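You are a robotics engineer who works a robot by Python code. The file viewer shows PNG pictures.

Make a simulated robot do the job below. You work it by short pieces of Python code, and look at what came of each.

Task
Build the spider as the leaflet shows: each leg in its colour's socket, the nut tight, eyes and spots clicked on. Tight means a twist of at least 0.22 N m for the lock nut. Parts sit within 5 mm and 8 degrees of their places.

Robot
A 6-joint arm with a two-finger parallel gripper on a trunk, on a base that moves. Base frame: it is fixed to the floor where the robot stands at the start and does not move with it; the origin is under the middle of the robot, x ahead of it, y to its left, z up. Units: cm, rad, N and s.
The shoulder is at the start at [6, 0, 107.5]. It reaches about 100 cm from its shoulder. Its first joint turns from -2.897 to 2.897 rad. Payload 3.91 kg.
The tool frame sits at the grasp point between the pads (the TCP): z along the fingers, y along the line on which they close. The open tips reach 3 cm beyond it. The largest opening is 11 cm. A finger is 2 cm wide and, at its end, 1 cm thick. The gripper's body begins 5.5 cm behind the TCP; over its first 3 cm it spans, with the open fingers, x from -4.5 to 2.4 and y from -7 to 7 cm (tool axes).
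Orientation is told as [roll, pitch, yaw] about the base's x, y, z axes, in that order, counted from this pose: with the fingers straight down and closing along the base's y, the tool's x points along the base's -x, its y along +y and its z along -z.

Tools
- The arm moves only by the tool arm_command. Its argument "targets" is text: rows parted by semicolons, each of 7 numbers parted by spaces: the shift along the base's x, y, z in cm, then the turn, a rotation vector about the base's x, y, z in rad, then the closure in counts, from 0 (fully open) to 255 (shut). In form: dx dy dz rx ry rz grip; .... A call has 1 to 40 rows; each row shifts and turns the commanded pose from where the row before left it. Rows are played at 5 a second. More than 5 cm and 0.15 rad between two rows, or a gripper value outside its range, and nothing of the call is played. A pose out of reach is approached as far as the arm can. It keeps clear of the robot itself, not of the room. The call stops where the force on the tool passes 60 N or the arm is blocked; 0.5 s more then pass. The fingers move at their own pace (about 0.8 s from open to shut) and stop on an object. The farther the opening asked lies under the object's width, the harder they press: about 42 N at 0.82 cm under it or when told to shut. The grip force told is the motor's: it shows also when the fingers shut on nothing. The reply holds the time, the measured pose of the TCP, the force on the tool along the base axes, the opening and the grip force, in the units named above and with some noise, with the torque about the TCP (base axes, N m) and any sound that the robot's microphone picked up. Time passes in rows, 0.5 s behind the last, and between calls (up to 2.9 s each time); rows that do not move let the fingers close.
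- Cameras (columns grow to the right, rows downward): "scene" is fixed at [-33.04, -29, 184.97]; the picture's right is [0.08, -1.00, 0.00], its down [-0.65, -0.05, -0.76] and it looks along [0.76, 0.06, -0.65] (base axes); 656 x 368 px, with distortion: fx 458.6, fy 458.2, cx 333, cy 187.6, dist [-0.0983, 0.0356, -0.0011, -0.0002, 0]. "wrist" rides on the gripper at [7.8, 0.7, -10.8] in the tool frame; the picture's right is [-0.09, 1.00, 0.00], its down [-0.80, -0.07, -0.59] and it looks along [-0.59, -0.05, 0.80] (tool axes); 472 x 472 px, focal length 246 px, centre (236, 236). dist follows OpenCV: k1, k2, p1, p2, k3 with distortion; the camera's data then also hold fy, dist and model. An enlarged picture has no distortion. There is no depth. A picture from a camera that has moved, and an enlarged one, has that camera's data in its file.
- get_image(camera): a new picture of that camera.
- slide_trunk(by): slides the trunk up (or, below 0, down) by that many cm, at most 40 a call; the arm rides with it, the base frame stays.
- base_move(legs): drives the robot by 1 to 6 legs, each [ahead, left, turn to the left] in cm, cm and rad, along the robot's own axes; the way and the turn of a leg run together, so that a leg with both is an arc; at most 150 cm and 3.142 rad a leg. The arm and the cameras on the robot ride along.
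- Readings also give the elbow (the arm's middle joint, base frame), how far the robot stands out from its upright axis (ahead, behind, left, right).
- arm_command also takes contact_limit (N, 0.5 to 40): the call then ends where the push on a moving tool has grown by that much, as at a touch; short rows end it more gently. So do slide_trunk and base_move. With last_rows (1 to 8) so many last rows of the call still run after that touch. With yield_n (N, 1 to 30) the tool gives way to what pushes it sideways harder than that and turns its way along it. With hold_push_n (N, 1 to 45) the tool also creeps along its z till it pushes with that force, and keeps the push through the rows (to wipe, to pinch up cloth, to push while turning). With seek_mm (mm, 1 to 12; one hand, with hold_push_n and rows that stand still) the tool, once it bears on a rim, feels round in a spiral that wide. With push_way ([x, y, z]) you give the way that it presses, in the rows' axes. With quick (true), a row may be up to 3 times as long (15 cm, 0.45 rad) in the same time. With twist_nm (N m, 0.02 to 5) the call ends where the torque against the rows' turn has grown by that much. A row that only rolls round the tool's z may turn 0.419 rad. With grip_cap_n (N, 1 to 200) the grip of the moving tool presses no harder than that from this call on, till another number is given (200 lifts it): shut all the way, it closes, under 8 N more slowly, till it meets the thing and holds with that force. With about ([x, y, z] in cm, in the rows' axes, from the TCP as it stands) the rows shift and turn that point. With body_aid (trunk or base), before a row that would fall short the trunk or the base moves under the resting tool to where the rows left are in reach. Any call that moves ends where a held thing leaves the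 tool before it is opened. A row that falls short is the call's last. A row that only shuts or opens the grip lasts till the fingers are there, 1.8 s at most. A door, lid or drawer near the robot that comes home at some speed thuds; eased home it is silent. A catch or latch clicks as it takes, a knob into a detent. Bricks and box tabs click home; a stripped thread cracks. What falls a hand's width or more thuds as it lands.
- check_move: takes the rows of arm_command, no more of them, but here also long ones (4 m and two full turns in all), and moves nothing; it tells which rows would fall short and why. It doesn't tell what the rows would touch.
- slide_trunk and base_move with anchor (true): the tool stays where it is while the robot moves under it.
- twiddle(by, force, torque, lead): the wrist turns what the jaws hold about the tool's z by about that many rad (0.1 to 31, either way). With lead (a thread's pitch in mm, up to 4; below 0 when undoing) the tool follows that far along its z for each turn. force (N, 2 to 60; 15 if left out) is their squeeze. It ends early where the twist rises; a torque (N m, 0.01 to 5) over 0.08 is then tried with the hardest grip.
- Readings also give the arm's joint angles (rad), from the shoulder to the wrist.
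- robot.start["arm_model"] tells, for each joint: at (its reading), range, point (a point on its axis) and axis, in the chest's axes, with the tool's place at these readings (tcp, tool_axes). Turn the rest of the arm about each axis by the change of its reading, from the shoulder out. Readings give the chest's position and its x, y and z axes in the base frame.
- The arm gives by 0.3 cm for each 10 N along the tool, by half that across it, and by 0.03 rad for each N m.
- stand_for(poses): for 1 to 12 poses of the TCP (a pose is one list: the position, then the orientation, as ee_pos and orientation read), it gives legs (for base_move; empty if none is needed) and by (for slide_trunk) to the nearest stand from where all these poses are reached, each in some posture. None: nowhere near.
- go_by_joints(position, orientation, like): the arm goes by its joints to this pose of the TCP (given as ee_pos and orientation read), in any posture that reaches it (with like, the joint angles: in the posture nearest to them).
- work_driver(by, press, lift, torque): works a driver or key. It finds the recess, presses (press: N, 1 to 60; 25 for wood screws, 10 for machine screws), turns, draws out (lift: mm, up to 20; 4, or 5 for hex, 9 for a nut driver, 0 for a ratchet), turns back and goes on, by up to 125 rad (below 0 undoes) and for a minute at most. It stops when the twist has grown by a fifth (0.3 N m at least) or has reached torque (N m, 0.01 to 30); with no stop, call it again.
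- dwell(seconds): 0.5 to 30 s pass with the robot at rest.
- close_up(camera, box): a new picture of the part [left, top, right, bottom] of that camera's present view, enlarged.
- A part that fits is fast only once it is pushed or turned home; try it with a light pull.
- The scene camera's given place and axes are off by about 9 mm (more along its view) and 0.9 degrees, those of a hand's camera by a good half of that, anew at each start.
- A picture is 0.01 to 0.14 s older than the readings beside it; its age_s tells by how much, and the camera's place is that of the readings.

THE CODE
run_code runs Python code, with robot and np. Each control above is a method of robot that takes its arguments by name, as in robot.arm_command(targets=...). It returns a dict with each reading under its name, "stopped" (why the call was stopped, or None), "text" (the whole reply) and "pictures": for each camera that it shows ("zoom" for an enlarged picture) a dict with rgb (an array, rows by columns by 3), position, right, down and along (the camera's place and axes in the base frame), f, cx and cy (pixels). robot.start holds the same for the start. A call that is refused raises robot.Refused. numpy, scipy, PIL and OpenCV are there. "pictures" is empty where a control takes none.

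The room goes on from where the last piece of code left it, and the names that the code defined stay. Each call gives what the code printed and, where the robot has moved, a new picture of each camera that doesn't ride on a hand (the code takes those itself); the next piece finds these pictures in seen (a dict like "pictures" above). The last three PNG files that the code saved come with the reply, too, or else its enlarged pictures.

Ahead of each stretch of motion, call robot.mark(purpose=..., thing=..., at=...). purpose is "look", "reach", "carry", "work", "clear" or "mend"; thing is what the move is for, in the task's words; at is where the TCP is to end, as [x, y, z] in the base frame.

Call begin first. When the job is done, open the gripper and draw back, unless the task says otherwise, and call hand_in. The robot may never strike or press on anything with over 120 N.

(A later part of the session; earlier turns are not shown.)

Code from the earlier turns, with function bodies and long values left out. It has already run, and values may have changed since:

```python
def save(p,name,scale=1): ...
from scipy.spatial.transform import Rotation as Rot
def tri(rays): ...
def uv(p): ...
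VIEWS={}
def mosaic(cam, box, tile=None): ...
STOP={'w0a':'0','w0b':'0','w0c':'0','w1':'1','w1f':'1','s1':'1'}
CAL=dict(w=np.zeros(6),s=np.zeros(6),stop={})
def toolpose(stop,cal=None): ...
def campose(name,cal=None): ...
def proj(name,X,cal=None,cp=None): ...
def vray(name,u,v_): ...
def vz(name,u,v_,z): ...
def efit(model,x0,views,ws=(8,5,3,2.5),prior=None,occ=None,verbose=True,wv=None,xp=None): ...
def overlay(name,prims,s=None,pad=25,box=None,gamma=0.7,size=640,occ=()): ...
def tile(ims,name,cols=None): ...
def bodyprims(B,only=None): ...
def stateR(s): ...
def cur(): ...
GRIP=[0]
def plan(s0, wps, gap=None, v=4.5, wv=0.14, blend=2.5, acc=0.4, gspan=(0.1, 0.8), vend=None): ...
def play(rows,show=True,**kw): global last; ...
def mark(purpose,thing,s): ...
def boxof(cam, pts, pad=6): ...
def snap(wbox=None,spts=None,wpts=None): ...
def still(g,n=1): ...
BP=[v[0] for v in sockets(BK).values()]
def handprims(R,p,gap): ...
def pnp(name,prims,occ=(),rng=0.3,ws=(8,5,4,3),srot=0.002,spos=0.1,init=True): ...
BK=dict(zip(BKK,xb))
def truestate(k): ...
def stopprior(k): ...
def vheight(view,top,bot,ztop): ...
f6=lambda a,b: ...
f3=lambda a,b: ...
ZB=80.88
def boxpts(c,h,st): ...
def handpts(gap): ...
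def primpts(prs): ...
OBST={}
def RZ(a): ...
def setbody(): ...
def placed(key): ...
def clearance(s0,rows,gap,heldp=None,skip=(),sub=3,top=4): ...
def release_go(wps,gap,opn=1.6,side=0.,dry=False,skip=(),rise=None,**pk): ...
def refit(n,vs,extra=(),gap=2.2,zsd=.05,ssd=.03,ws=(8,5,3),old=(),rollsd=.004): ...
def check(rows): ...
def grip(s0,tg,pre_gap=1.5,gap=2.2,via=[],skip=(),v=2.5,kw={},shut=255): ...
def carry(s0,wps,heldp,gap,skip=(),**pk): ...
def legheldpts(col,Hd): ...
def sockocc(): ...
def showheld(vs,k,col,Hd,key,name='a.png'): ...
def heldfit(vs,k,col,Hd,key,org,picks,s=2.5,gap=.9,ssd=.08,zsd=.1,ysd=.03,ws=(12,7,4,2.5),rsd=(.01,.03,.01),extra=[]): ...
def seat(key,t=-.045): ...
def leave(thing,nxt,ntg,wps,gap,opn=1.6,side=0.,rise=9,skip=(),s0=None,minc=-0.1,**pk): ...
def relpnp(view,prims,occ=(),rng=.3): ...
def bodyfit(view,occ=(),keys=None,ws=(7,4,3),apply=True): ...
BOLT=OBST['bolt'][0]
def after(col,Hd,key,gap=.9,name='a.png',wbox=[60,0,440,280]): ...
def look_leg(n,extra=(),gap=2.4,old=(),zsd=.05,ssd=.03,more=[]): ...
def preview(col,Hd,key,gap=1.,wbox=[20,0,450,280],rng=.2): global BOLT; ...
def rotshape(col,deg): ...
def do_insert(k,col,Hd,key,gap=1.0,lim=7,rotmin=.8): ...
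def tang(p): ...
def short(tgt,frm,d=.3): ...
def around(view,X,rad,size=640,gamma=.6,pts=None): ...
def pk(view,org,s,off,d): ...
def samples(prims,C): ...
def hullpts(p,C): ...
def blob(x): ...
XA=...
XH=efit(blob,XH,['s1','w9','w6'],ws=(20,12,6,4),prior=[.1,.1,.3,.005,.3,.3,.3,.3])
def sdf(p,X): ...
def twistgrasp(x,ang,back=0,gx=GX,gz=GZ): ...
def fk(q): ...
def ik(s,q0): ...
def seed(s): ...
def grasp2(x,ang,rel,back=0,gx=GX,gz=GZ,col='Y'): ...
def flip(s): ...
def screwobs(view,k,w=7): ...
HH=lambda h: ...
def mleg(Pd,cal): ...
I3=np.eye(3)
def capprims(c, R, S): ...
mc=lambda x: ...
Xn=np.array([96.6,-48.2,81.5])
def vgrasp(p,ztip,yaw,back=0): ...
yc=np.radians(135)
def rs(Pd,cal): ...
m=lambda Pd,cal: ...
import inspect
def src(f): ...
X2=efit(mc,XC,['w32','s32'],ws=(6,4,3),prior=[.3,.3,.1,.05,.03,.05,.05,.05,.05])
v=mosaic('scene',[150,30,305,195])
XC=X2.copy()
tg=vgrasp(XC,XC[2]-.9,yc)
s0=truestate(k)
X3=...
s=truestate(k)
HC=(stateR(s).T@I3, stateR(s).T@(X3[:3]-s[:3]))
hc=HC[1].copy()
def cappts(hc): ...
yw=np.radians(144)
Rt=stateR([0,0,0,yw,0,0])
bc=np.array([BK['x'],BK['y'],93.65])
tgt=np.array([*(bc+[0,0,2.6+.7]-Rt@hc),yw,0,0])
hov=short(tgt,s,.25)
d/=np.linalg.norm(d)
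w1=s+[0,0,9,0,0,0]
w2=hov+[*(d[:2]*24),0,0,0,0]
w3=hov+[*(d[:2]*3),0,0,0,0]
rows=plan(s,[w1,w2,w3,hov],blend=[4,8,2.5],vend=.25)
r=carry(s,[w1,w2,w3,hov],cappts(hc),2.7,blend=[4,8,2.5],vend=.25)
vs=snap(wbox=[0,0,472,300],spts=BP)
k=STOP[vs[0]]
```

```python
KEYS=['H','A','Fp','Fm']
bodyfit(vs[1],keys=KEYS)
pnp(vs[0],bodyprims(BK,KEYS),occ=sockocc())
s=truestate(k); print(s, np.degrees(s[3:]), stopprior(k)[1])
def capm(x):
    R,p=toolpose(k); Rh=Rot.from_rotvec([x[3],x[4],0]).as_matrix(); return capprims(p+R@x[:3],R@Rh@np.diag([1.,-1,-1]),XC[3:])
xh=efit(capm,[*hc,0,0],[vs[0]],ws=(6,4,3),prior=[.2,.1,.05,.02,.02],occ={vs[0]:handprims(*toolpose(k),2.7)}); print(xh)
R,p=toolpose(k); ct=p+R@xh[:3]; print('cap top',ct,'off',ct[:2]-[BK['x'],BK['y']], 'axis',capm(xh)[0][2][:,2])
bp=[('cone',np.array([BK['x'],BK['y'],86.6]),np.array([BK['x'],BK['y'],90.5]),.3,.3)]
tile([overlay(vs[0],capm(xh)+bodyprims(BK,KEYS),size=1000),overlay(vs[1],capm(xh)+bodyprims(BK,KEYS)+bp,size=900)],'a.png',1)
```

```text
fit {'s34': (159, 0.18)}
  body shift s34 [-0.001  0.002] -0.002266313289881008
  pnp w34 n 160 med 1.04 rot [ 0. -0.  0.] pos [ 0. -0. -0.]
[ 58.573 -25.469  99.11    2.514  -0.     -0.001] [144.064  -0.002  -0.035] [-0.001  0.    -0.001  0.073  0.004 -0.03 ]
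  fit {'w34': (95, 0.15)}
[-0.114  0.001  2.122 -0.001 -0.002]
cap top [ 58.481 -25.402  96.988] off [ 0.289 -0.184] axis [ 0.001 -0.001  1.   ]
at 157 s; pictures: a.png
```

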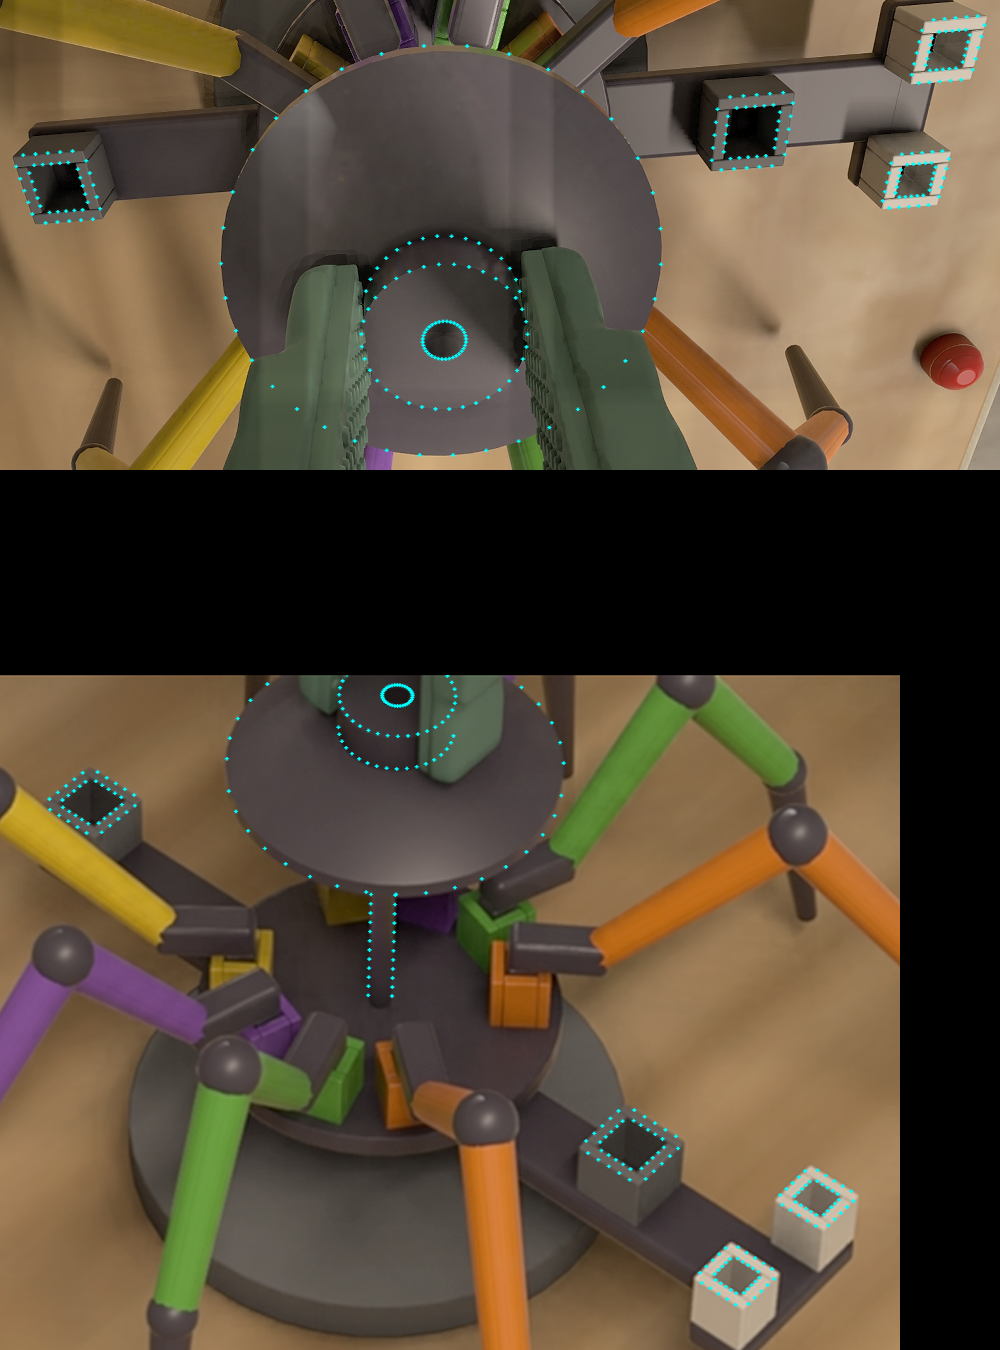

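```python
CAL['stop'][k]=stopprior(k)[1]
pnp(vs[0],bodyprims(BK,KEYS),occ=sockocc(),init=False)
R,p=toolpose(k); ct=p+R@xh[:3]; print('cap top',ct,'off',ct[:2]-[BK['x'],BK['y']], 'axis',capm(xh)[0][2][:,2])
xs_=efit(mc,np.r_[ct,XC[3:]],[vs[1]],ws=(5,3),prior=[.3,.3,.02]+[.002]*6,occ={vs[1]:handprims(R,p,2.7)}); print(xs_[:3]-ct)
xb_=efit(lambda x:[('cone',np.array([x[0],x[1],86.6]),np.array([x[0],x[1],90.3]),x[2],x[2])],[BK['x'],BK['y'],.3],[vs[1]],ws=(4,3),prior=[.1,.1,.05]); print(xb_-[BK['x'],BK['y'],0])
```

```text
pnp w34 n 160 med 0.23 rot [-0.164  0.116  0.05 ] pos [ 0.009 -0.002 -0.03 ]
cap top [ 58.49  -25.404  96.958] off [ 0.298 -0.187] axis [ 0.001 -0.001  1.   ]
  fit {'s34': (79, 0.19)}
[-0.054  0.023  0.   ]
  fit {'s34': (22, 0.12)}
[ 0.    -0.004  0.298]
at 157 s; pictures: none, as the robot has not moved
```

```python
s=truestate(k); d=np.array([BK['x'],BK['y']])-(ct[:2]+xs_[:2]*.3-ct[:2]*.3); print(d)
g=GRIP[0]
rows=[[d[0]/2,d[1]/2,-.1,0,0,0,g]]*2+[[0,0,-dz,0,0,0,g] for dz in [.2,.2,.2,.2,.3,.3,.4,.45,.45,.45,.45,.4,.3,.25,.2,.15,.12,.1,.08,.08,.08,.08]]
print(sum(r_[2] for r_ in rows))
r=play(rows+still(g,2),contact_limit=6)
s1=cur(); print('went',s[2]-(s1[2]+r['ee_pos'][2])/2, 'hub top',(s1[2]+r['ee_pos'][2])/2-2.122)
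vs=snap(wbox=[0,0,472,300],spts=BP); k=STOP[vs[0]]; CAL['stop'][k]=stopprior(k)[1]
save(VIEWS[vs[0]],'a.png',.6); save(VIEWS[vs[1]],'b.png',1.5)
```

```text
[-0.282  0.18 ]
-5.640000000000001
t 160.2 stop stopped in row 12: the force on the tool changed by as much as was asked; the commanded pose now lies on the row's line, as far along as the tool got ee [58.26, -25.2, 96.67] [0.001, 0.0, 2.513] F [0.7, -0.2, -0.4] T [0.02, 0.02, -0.03] gap 2.66 41.7 q [-0.363, 0.717, 0.0, 1.51, -0.002, 0.913, -1.213] ["joints allow a turn about the tool's z of: [4.189, -1.745]", "stopped in row 12: the force on the tool changed by as much as was asked; the commanded pose now lies on the row's line, as far along as the tool got"]
went 2.3852226774496614 hub top 94.57248667077164
snap ['w35', 's35']
at 160 s; pictures: scene, a.png, b.png
```

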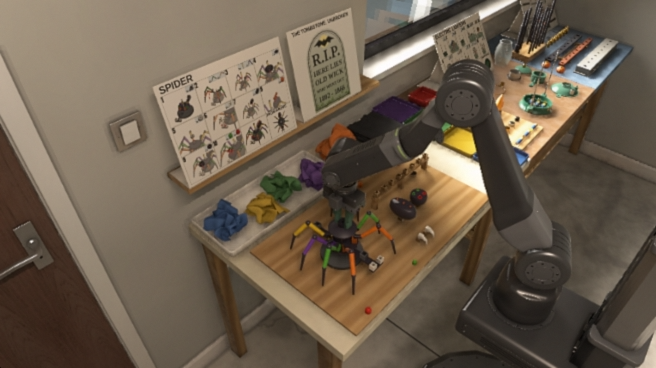

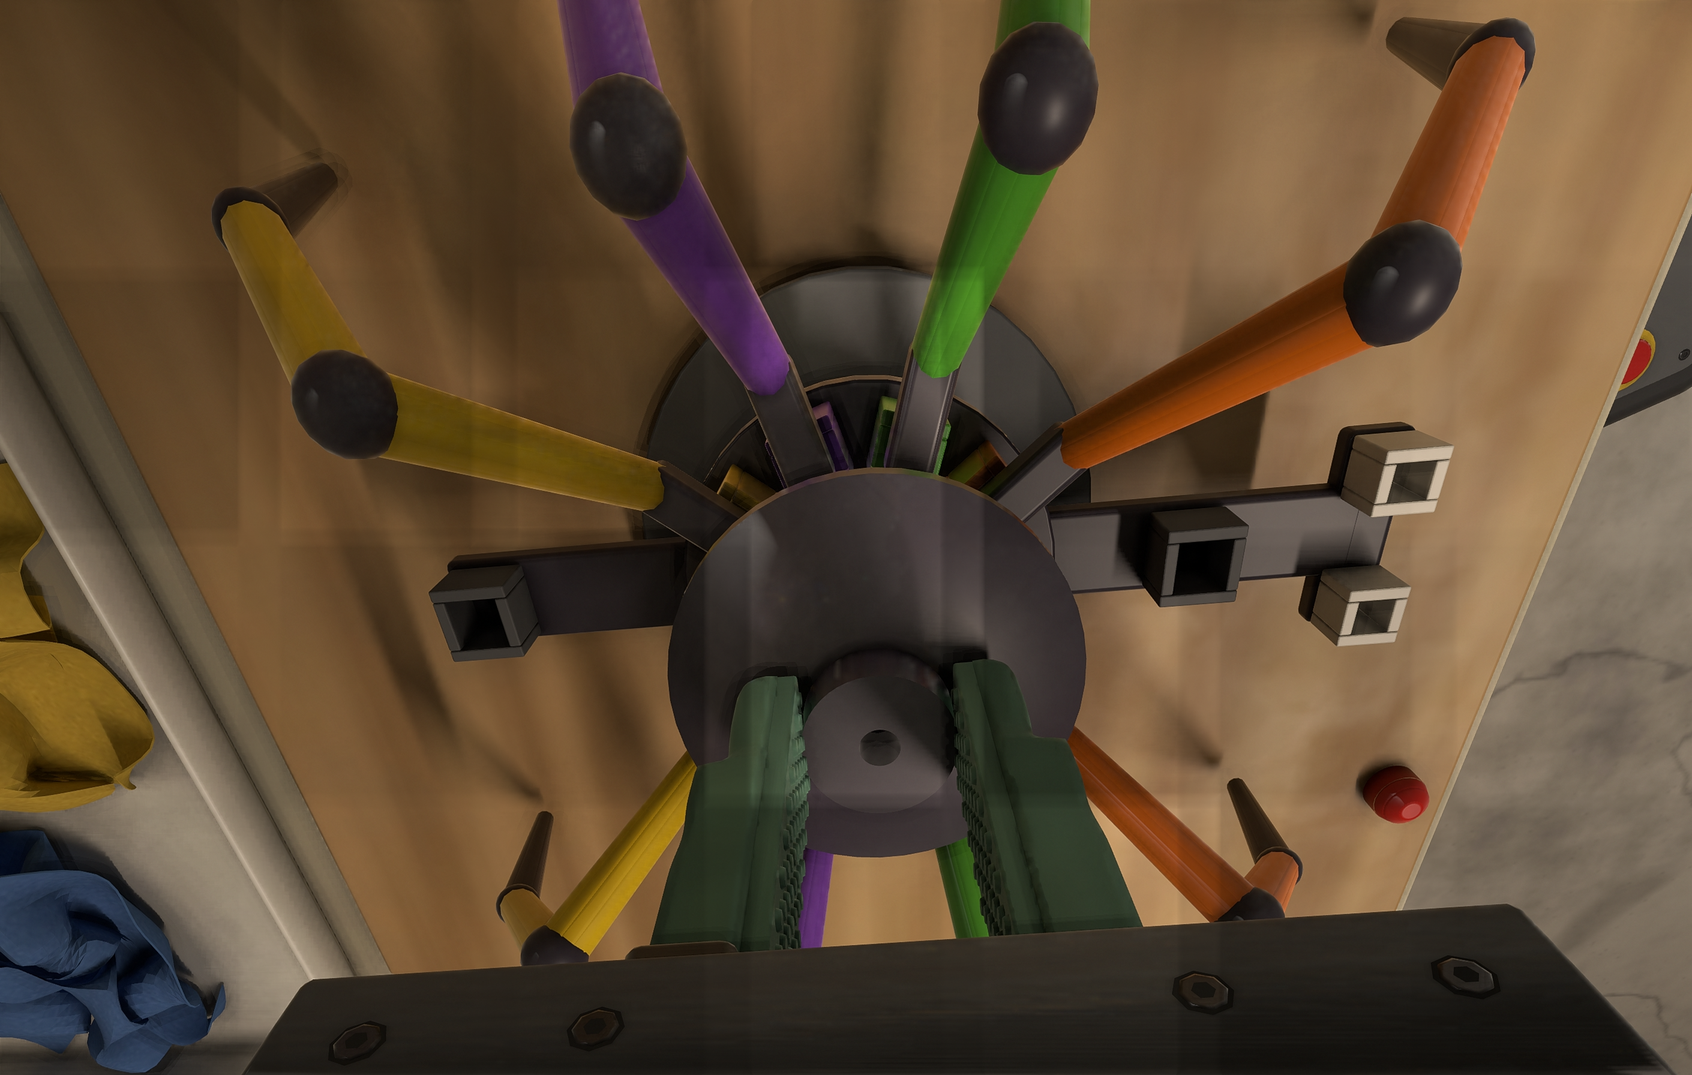

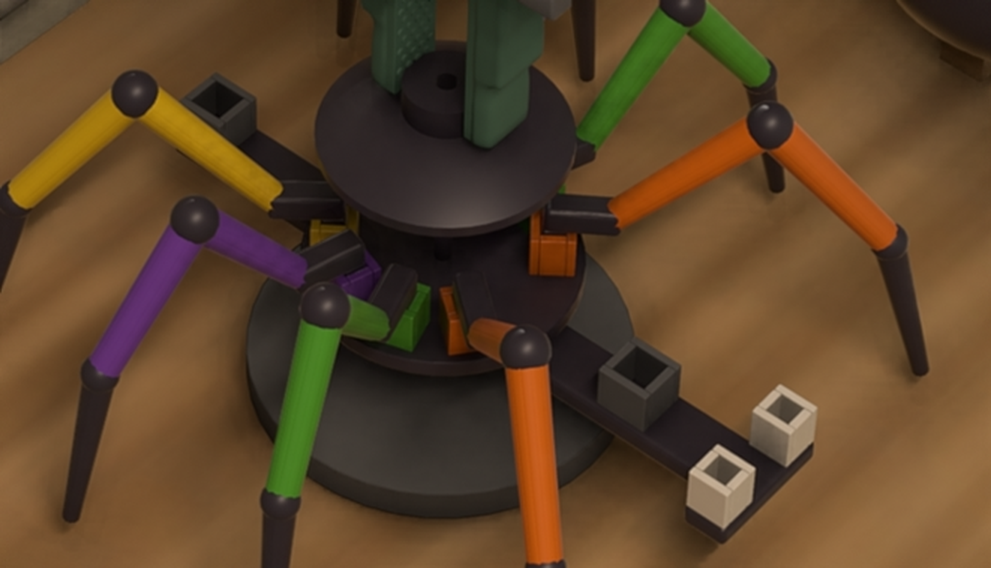

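```python
bodyfit(vs[1],keys=KEYS)
pnp(vs[0],bodyprims(BK,KEYS),occ=sockocc(),init=False)
xh=efit(capm,xh,[vs[0]],ws=(6,4,3),prior=[.2,.1,.05,.02,.02],occ={vs[0]:handprims(*toolpose(k),2.7)}); print(xh)
R,p=toolpose(k); ct=p+R@xh[:3]; print('cap top',ct,'off',ct[:2]-[BK['x'],BK['y']], 'axis',capm(xh)[0][2][:,2])
xs_=efit(mc,np.r_[ct,XC[3:]],[vs[1]],ws=(5,3),prior=[.3,.3,.02]+[.002]*6,occ={vs[1]:handprims(R,p,2.7)}); print(xs_[:3]-ct)
print(r['text'])
around(vs[0],ct,1.0,gamma=.45,pts=[[BK['x'],BK['y'],93.65]]).save('a.png')
```

```text
fit {'s35': (159, 0.18)}
  body shift s35 [0. 0.] -9.347584427317132e-05
  pnp w35 n 160 med 0.27 rot [-0.078 -0.149  1.527] pos [ 0.046 -0.124 -0.091]
  fit {'w35': (94, 0.18)}
[-0.114  0.002  2.121  0.    -0.002]
cap top [ 58.15  -25.197  94.507] off [-0.042  0.02 ] axis [ 0.001 -0.001  1.   ]
  fit {'s35': (85, 0.21)}
[-0.063  0.017  0.001]
clock: 160.2
ee_pos: [58.26, -25.2, 96.67]
orientation: [0.001, 0.0, 2.513]
wrist_force: [0.7, -0.2, -0.4]
wrist_torque: [0.02, 0.02, -0.03]
finger_gap: 2.66
grasp_force: 41.7
joint angles: [-0.363, 0.717, 0.0, 1.51, -0.002, 0.913, -1.213]
elbow: [45.84, -48.06, 142.89]
joints allow a turn about the tool's z of: [4.189, -1.745]
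trunk travel left (down, up): [-49.0, 5.0]
robot x, y, heading: [34.87, -76.35, 0.939]
stands out: [60.8, 28.0, 28.0, 28.0]
chest position: [35.1, -76.39, 107.37]
chest axes: [[0.5922, 0.8058, -0.0012], [-0.8058, 0.5922, -0.0006], [0.0003, 0.0013, 1.0]]
stopped in row 12: the force on the tool changed by as much as was asked; the commanded pose now lies on the row's line, as far along as the tool got
w35 org [1373, 1154] s 3.4409
at 160 s; pictures: a.png
```

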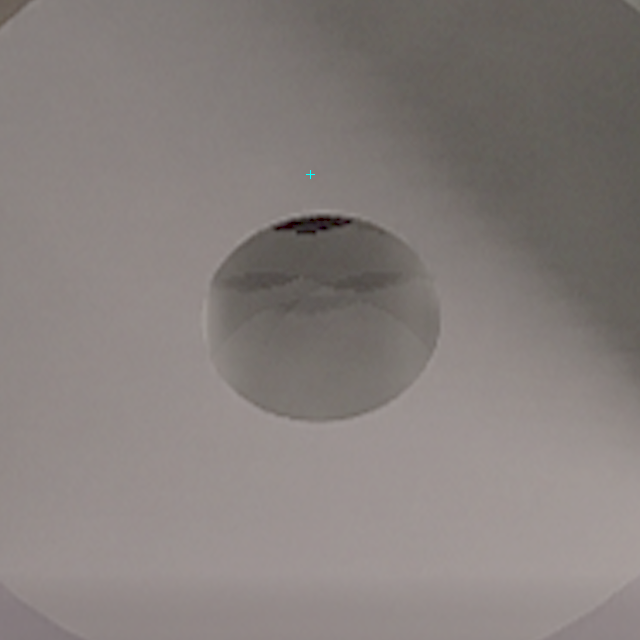

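```python
s=truestate(k); g=GRIP[0]
rows=[[.035,-.015,0,0,0,0,g]]+[[0,0,-dz,0,0,0,g] for dz in [.12,.2,.25,.3,.35,.35,.35,.3,.25,.2,.15,.12,.1,.08,.08,.08,.08]]
r=play(rows+still(g,2),contact_limit=8)
s1=cur(); print('went',s[2]-(s1[2]+r['ee_pos'][2])/2, 'hub top',(s1[2]+r['ee_pos'][2])/2-2.122)
vs=snap(wbox=[0,0,472,300],spts=BP); k=STOP[vs[0]]; CAL['stop'][k]=stopprior(k)[1]
bodyfit(vs[1],keys=KEYS)
pnp(vs[0],bodyprims(BK,KEYS),occ=sockocc(),init=False)
xh=efit(capm,xh,[vs[0]],ws=(6,4,3),prior=[.2,.1,.05,.02,.02],occ={vs[0]:handprims(*toolpose(k),2.7)}); print(xh)
R,p=toolpose(k); ct=p+R@xh[:3]; print('cap top',ct,'off',ct[:2]-[BK['x'],BK['y']], 'axis',capm(xh)[0][2][:,2])
save(VIEWS[vs[0]],'a.png',.6); save(VIEWS[vs[1]],'b.png',1.5)
```

```text
t 163.4 stop stopped in row 13: the force on the tool changed by as much as was asked; the commanded pose now lies on the row's line, as far along as the tool got ee [58.43, -25.21, 93.96] [0.001, 0.0, 2.513] F [-0.1, 0.0, -1.3] T [0.02, 0.02, 0.01] gap 2.66 41.8 q [-0.36, 0.763, 0.0, 1.524, 0.0, 0.853, -1.216] ["joints allow a turn about the tool's z of: [4.189, -1.745]", "stopped in row 13: the force on the tool changed by as much as was asked; the commanded pose now lies on the row's line, as far along as the tool got"]
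went 2.6038093970438325 hub top 91.90217740140922
snap ['w36', 's36']
  fit {'s36': (159, 0.18)}
  body shift s36 [ 0. -0.] -0.001515419965819789
  pnp w36 n 160 med 0.29 rot [-0.999 -0.167  0.128] pos [ 0.183  0.    -0.053]
  fit {'w36': (90, 0.29)}
[-0.112 -0.     2.124 -0.001 -0.003]
cap top [ 58.275 -25.213  91.911] off [0.083 0.004] axis [ 0.004 -0.002  1.   ]
at 163 s; pictures: scene, a.png, b.png
```

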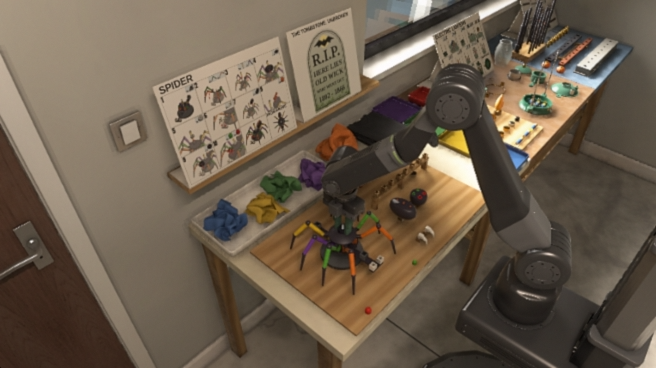

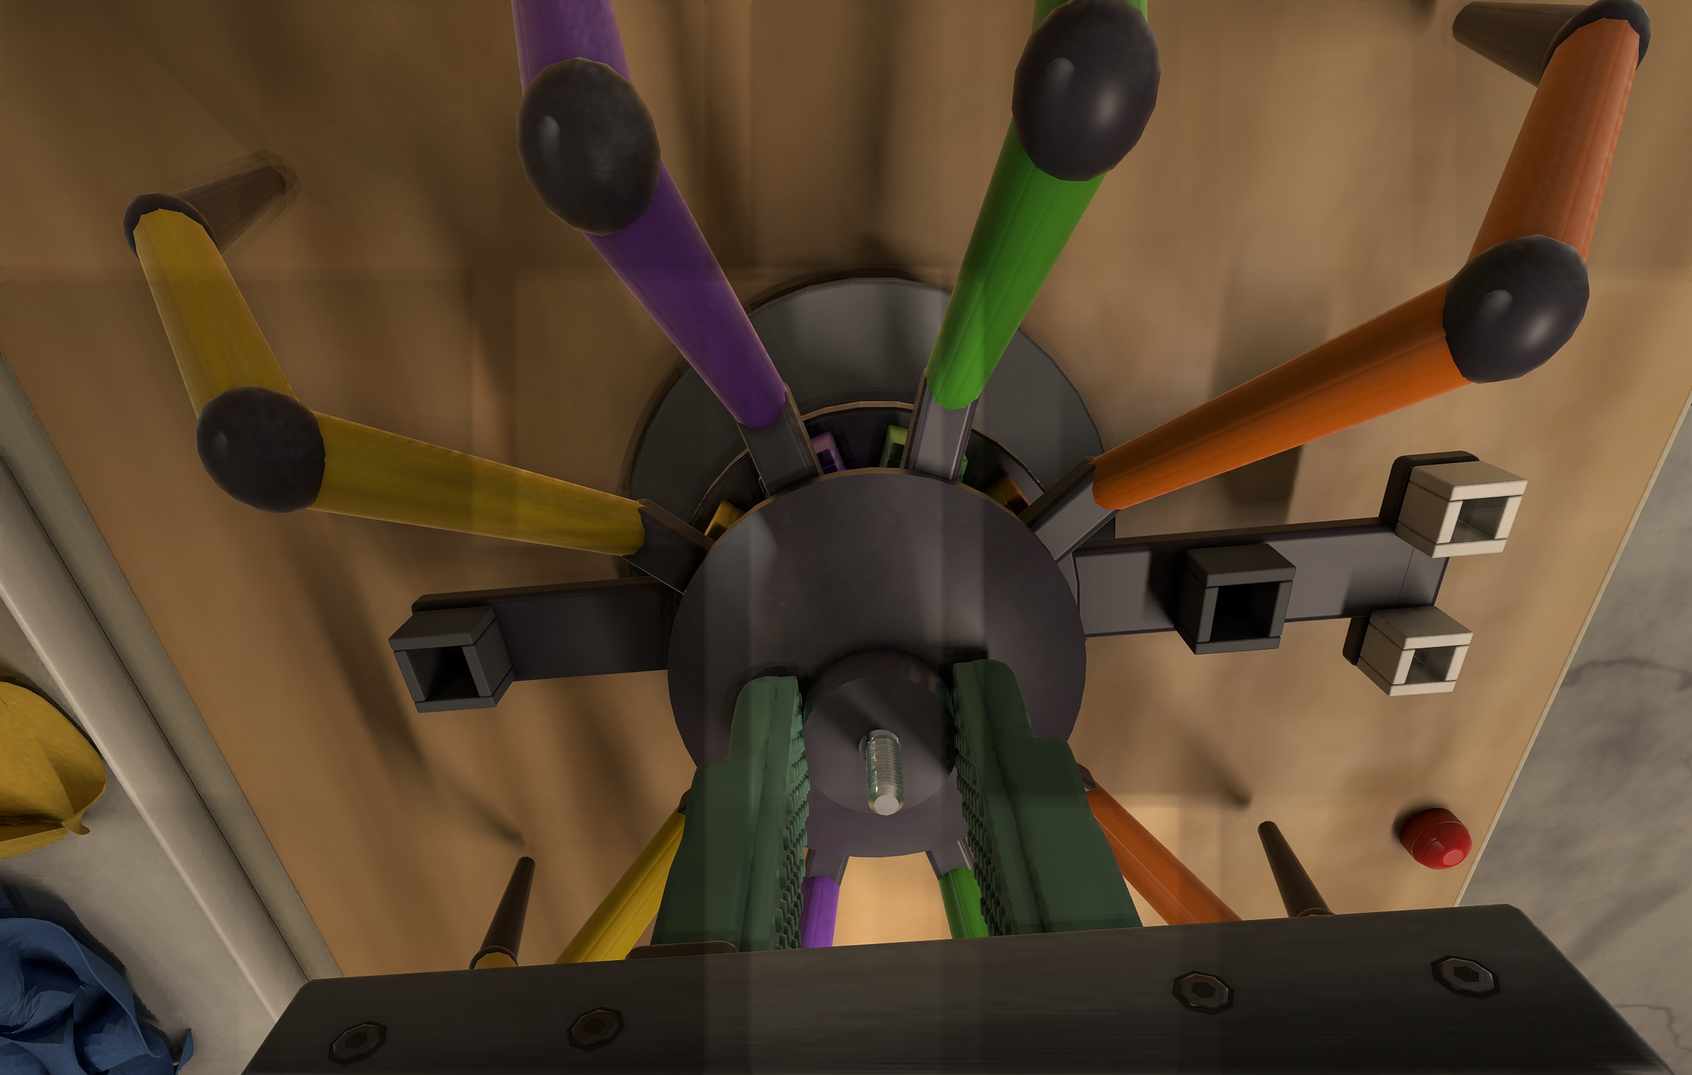

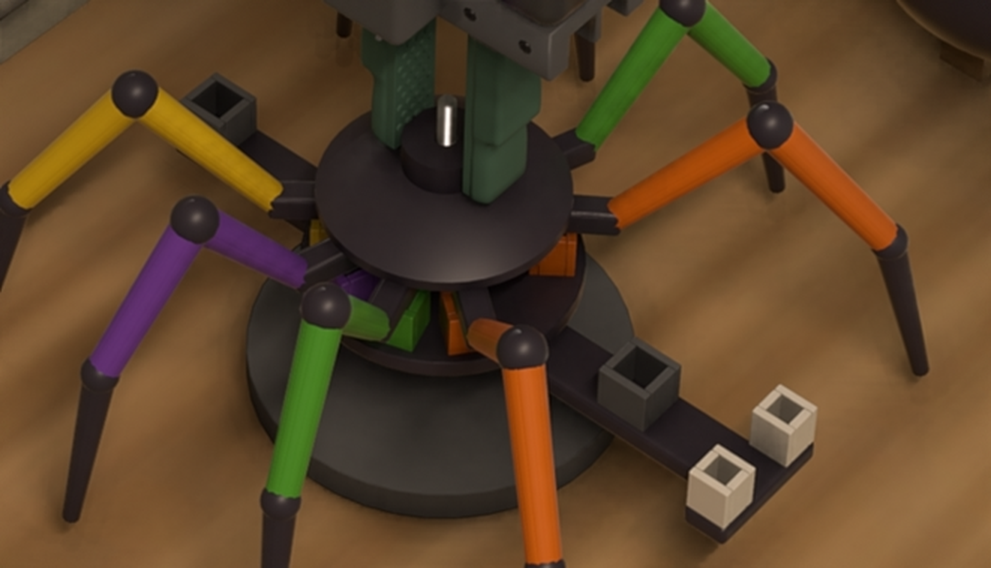

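```python
bt=np.array([BK['x'],BK['y'],93.65])
im1=around('w36',bt-[0,0,.8],1.1,size=800,gamma=.7,pts=[bt-[0,0,z_]+np.r_[.3*np.array([np.cos(np.radians(-36)),np.sin(np.radians(-36))]),0] for z_ in(0.2,0.7,1.2,1.7)])
print(Xn)
VIEWS['sN']=mosaic('scene',boxof('scene',[np.r_[Xn[:2],81.5]+[a,b,c_] for a in(-6,6) for b in(-6,6) for c_ in(0,5)])); STOP['sN']=k
im2=around('sN',np.r_[Xn[:2],82.5],7,size=800)
tile([im1,im2],'a.png')
ims=[]
for n in VIEWS:
    if n[0]=='w' and n in STOP:
        try:
            R_,p_=campose(n); X=np.r_[Xn[:2],81.5]; d=(X-p_)@R_[:,2]; q=proj(n,X); Hh,W=VIEWS[n]['rgb'].shape[:2]
            if d>1 and 0<q[0]<W and 0<q[1]<Hh: print(n,round(d,1),p_); ims.append(around(n,X,5,size=480))
        except Exception as e: print(n,e)
tile(ims,'b.png',4)
```

```text
w36 org [1366, 1190] s 3.7037
[ 96.6 -48.2  81.5]
sN org [207, 93] s 3.4188
w0c 69.8 [ 39.719  17.137 122.41 ]
w0c org [23, 219] s 3.4286
w14 25.7 [ 76.342 -38.78  108.274]
w14 org [-101, 543] s 0.8392
w18 24.2 [ 99.193 -55.426 108.34 ]
w18 org [1516, 370] s 0.7921
w21 31.0 [ 97.106 -73.79   99.771]
w21 org [948, 1090] s 1.0127
w29 25.3 [ 73.373 -37.257 105.131]
w29 org [-281, 1107] s 0.8247
w32 23.9 [ 91.216 -70.525 101.156]
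w32 org [-39, 1060] s 0.7792
at 163 s; pictures: a.png, b.png
```

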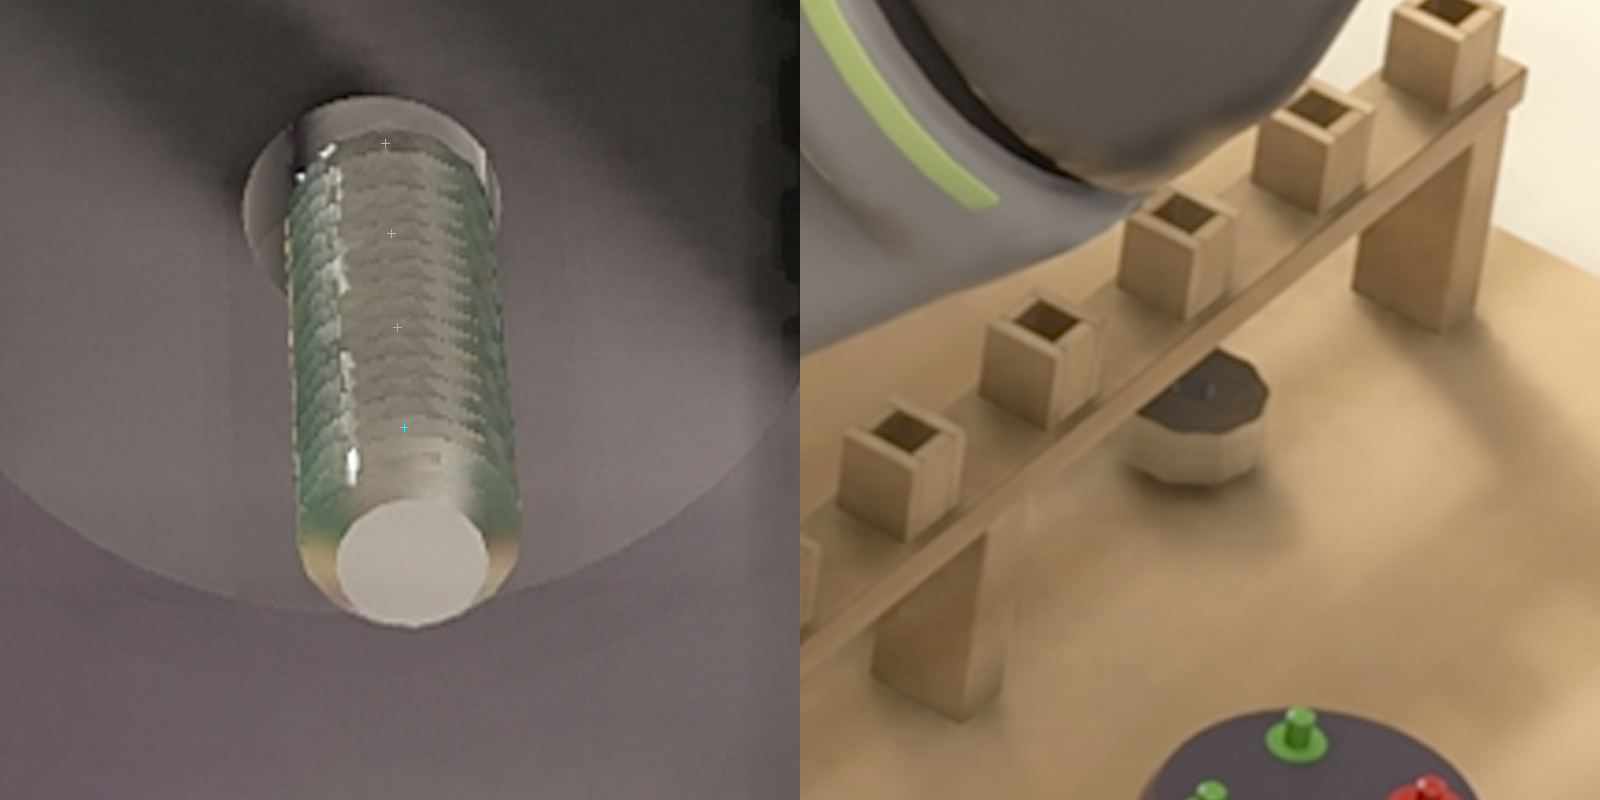

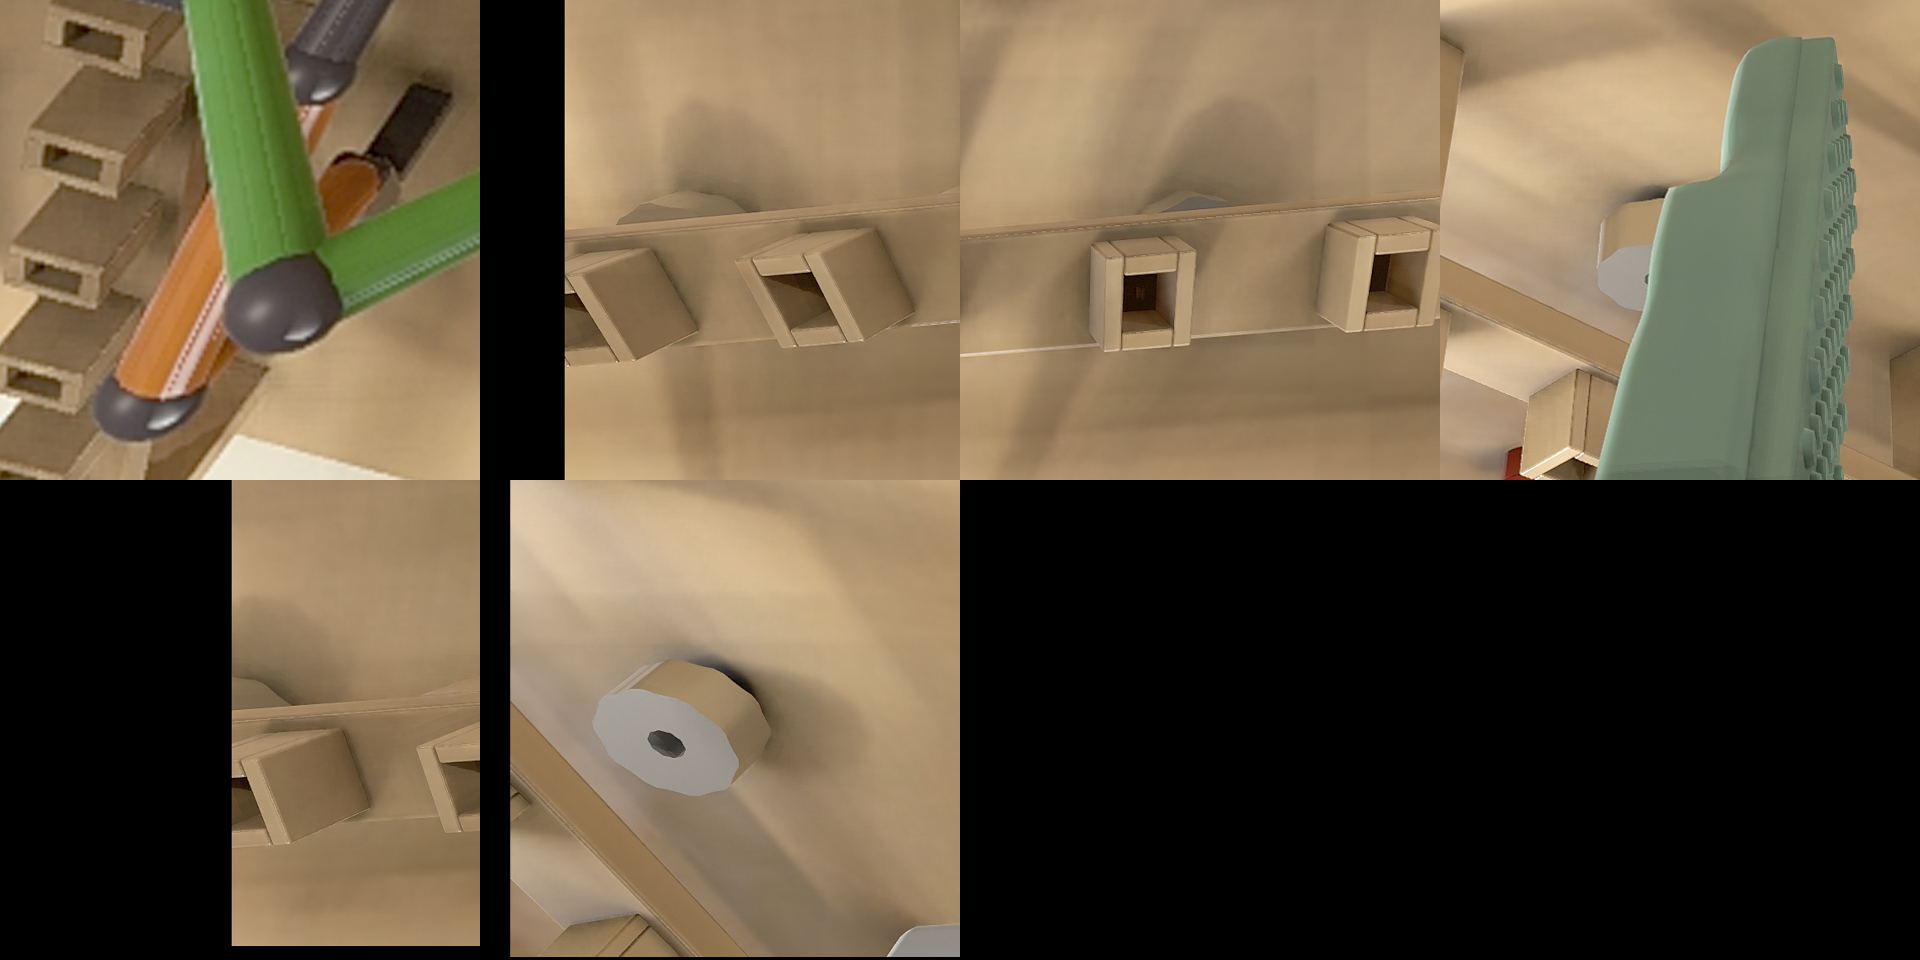

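```python
def nutprims(c,R,S):
    # c: centre of the top face; S: radius, hole radius, height
    z=R[:,2]; return [('circ',c,R,S[0]),('circ',c,R,S[1]),('circ',c-z*S[2],R,S[0],1)]
mn=lambda x:nutprims(np.array(x[:3]),I3,[x[3],x[4],x[2]-ZB])
p1=tri if False else None
x0=np.array([96.75,-48.2,82.1,1.4,.3])
rackp=[q for q in OBST['rack']]
print(rackp)
XN=efit(mn,x0,['w32','sN'],ws=(16,10,6,4,3),prior=[.5,.5,.3,.2,.1],occ={'sN':rackp}); print(XN,uv(XN))
tile([overlay('w32',mn(XN),size=800),overlay('sN',mn(XN),size=800)],'a.png')
around('w32',XN[:3]-[0,0,.5],2.6,size=1200,gamma=1.2).save('b.png')
print(uv(XH),uv(XA)); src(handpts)
```

```text
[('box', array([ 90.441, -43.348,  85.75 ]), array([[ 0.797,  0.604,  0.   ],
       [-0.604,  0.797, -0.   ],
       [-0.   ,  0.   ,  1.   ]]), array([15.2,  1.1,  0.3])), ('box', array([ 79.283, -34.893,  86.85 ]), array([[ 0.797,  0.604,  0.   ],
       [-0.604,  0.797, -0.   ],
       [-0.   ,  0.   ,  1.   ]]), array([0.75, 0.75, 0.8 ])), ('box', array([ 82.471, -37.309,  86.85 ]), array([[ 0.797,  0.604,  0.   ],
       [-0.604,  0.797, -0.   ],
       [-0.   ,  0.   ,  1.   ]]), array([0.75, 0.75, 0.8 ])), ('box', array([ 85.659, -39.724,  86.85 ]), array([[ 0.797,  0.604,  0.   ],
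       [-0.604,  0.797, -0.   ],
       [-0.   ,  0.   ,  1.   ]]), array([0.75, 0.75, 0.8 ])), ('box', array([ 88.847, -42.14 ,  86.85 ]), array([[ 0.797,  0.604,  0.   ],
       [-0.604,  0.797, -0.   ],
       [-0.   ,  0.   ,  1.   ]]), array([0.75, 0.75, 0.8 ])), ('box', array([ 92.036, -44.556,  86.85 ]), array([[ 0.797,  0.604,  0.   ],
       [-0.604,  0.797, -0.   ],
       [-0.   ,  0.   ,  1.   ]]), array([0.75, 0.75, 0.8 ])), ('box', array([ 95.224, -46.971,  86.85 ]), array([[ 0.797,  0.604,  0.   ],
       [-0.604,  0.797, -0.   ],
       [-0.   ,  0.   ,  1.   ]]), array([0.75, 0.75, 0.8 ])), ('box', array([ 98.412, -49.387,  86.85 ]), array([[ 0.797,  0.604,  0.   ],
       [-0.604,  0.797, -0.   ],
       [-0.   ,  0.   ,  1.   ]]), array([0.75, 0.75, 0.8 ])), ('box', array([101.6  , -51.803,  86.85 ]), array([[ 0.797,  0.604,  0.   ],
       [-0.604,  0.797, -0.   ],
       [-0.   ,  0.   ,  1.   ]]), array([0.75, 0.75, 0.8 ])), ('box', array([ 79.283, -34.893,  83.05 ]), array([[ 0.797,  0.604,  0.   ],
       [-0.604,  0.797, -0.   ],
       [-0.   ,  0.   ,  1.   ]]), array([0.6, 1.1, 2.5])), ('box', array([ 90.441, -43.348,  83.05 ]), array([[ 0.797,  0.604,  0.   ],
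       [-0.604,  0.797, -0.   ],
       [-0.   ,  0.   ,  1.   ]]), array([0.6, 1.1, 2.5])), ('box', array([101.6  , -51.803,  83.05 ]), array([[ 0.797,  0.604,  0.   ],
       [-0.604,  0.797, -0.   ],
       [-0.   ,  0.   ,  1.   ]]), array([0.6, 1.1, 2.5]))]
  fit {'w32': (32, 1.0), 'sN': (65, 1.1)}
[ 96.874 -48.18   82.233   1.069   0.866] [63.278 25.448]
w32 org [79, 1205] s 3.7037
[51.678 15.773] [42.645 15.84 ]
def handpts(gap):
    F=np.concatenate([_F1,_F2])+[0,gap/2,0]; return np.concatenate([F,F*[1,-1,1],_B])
at 163 s; pictures: a.png, b.png
```

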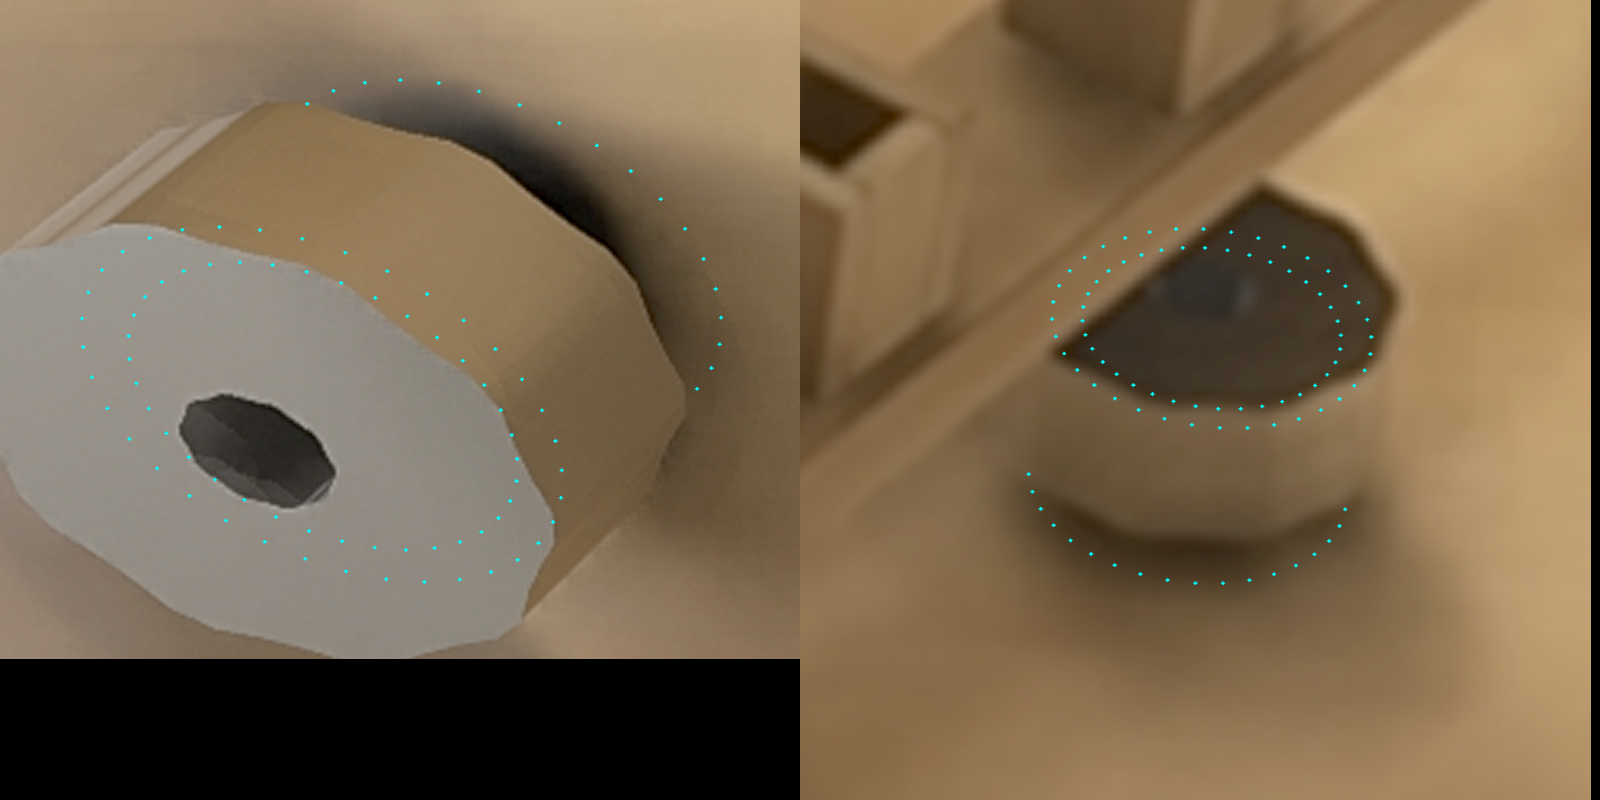

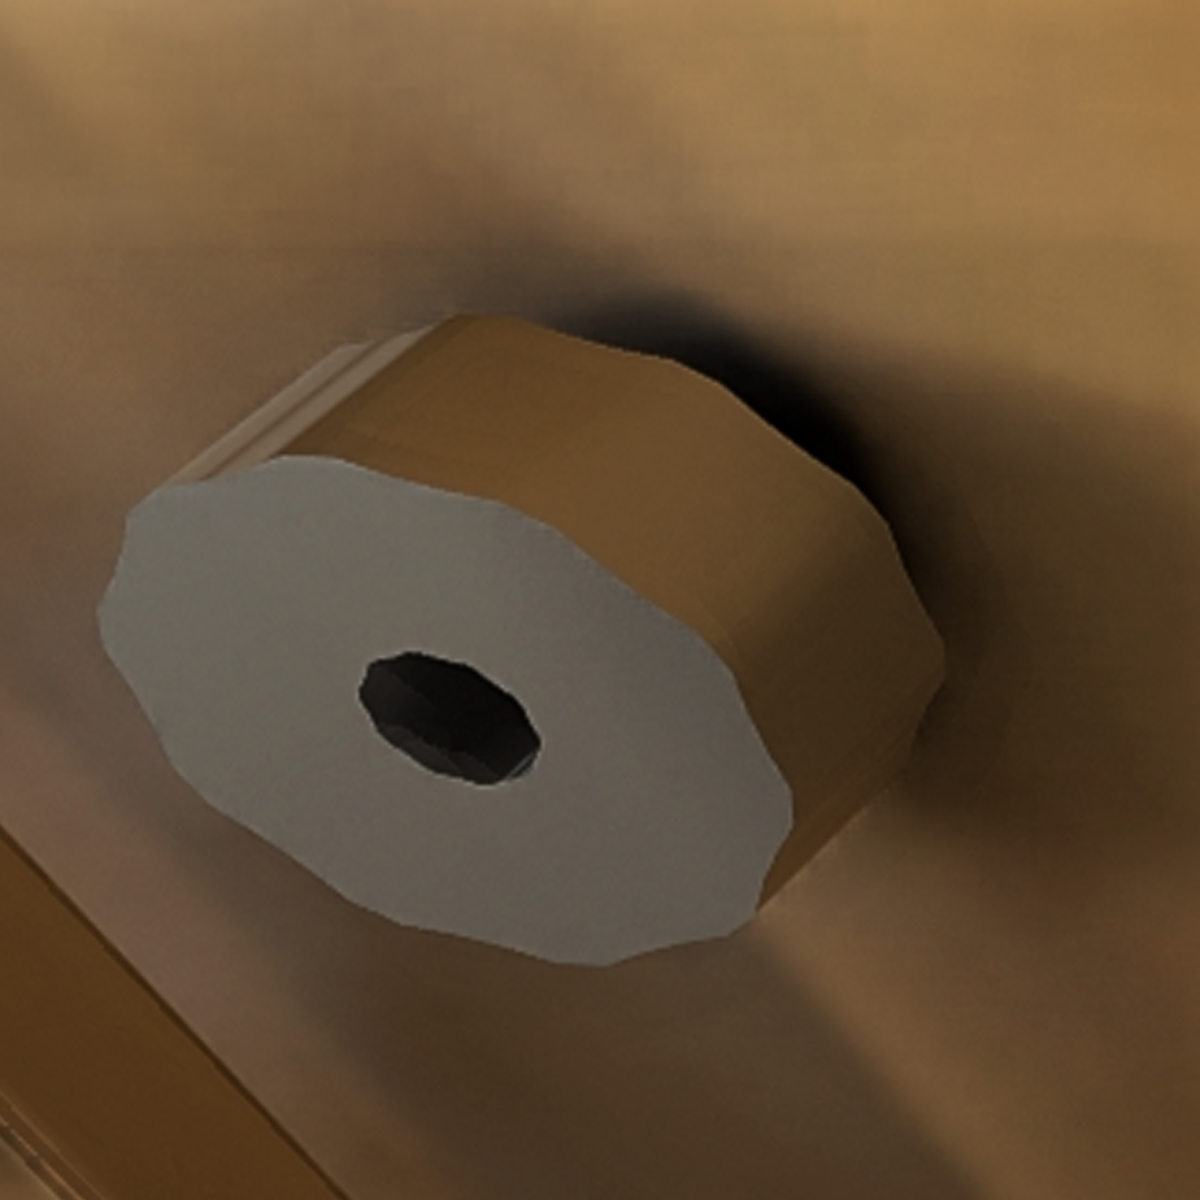

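```python
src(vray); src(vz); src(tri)
def tri2(obs):
    A=np.zeros((3,3)); b=np.zeros(3)
    for n,q in obs:
        o,d=vray(n,q) if len(inspect.signature(vray).parameters)<=3 else None
        d=d/np.linalg.norm(d); M=np.eye(3)-np.outer(d,d); A+=M; b+=M@o
    X=np.linalg.solve(A,b); return X,[np.round(proj(n,X)-q,1) for n,q in obs]
print(tri2([('w32',(200.5,1398.9)),('sN',(323.1,206.5))]))
```

```text
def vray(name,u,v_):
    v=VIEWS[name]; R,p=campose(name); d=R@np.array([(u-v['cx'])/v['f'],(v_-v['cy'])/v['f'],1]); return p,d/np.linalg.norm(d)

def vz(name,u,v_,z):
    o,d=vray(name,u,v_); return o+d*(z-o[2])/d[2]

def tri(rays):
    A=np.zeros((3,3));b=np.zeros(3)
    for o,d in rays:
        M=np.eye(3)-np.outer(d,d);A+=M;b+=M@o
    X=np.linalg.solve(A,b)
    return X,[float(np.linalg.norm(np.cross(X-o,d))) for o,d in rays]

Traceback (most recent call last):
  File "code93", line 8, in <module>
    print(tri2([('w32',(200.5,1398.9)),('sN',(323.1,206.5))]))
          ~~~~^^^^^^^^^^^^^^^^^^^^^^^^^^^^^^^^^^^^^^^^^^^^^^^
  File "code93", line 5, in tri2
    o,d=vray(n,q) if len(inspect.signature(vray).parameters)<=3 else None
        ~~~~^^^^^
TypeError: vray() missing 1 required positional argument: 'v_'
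at 163 s; pictures: none, as the robot has not moved
```

```python
Xt_,e=tri([vray('w32',200.5,1398.9),vray('sN',323.1,206.5)]); print(Xt_,e,uv(Xt_))
f_=lambda x,y:(79+x/3.7037,1205+y/3.7037)
for a,b in(((792,805),(944,660)),((530,512),(700,370)),((305,455),(480,314)),((712,648),(872,500))):
    Pa=vz('w32',*f_(*a),Xt_[2]); o,d=vray('w32',*f_(*b)); t=((Pa[:2]-o[:2])@d[:2])/(d[:2]@d[:2]); Pb=o+t*d; print(Pa-Xt_,np.linalg.norm(Pa-Xt_),np.degrees(np.arctan2(*(Pa-Xt_)[1::-1])),'bottom',Pb[2],Pb[:2]-Pa[:2])
mn=lambda x:nutprims(np.array(x[:3]),I3,x[3:6])
XN=efit(mn,[*Xt_,1.3,.33,1.0],['w32','sN'],ws=(5,4,3),prior=[.1,.1,.1,.1,.05,.2],occ={'sN':rackp}); print(XN,uv(XN))
tile([overlay('w32',mn(XN),size=800),overlay('sN',mn(XN),size=800)],'a.png')
```

```text
[ 96.933 -48.121  82.556] [0.030040802536969356, 0.030040802536974432] [63.289 25.531]
[-1.213 -0.416  0.   ] 1.2828451353425265 -161.06536429249894 bottom 81.4743549888289 [-0.008  0.002]
[ 0.062 -1.297  0.   ] 1.2979813151463653 -87.27686421222722 bottom 81.45565317874232 [-0.006  0.002]
[ 0.839 -1.001  0.   ] 1.3061869523016452 -50.03864568114112 bottom 81.47001307017504 [ 0.005 -0.002]
[-0.71 -1.06  0.  ] 1.2756587422326175 -123.82882227822142 bottom 81.44213404177454 [ 0.004 -0.001]
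  fit {'w32': (89, 0.52), 'sN': (69, 0.41)}
[ 96.969 -48.033  82.517   1.3     0.334   1.096] [63.265 25.623]
at 163 s; pictures: a.png
```

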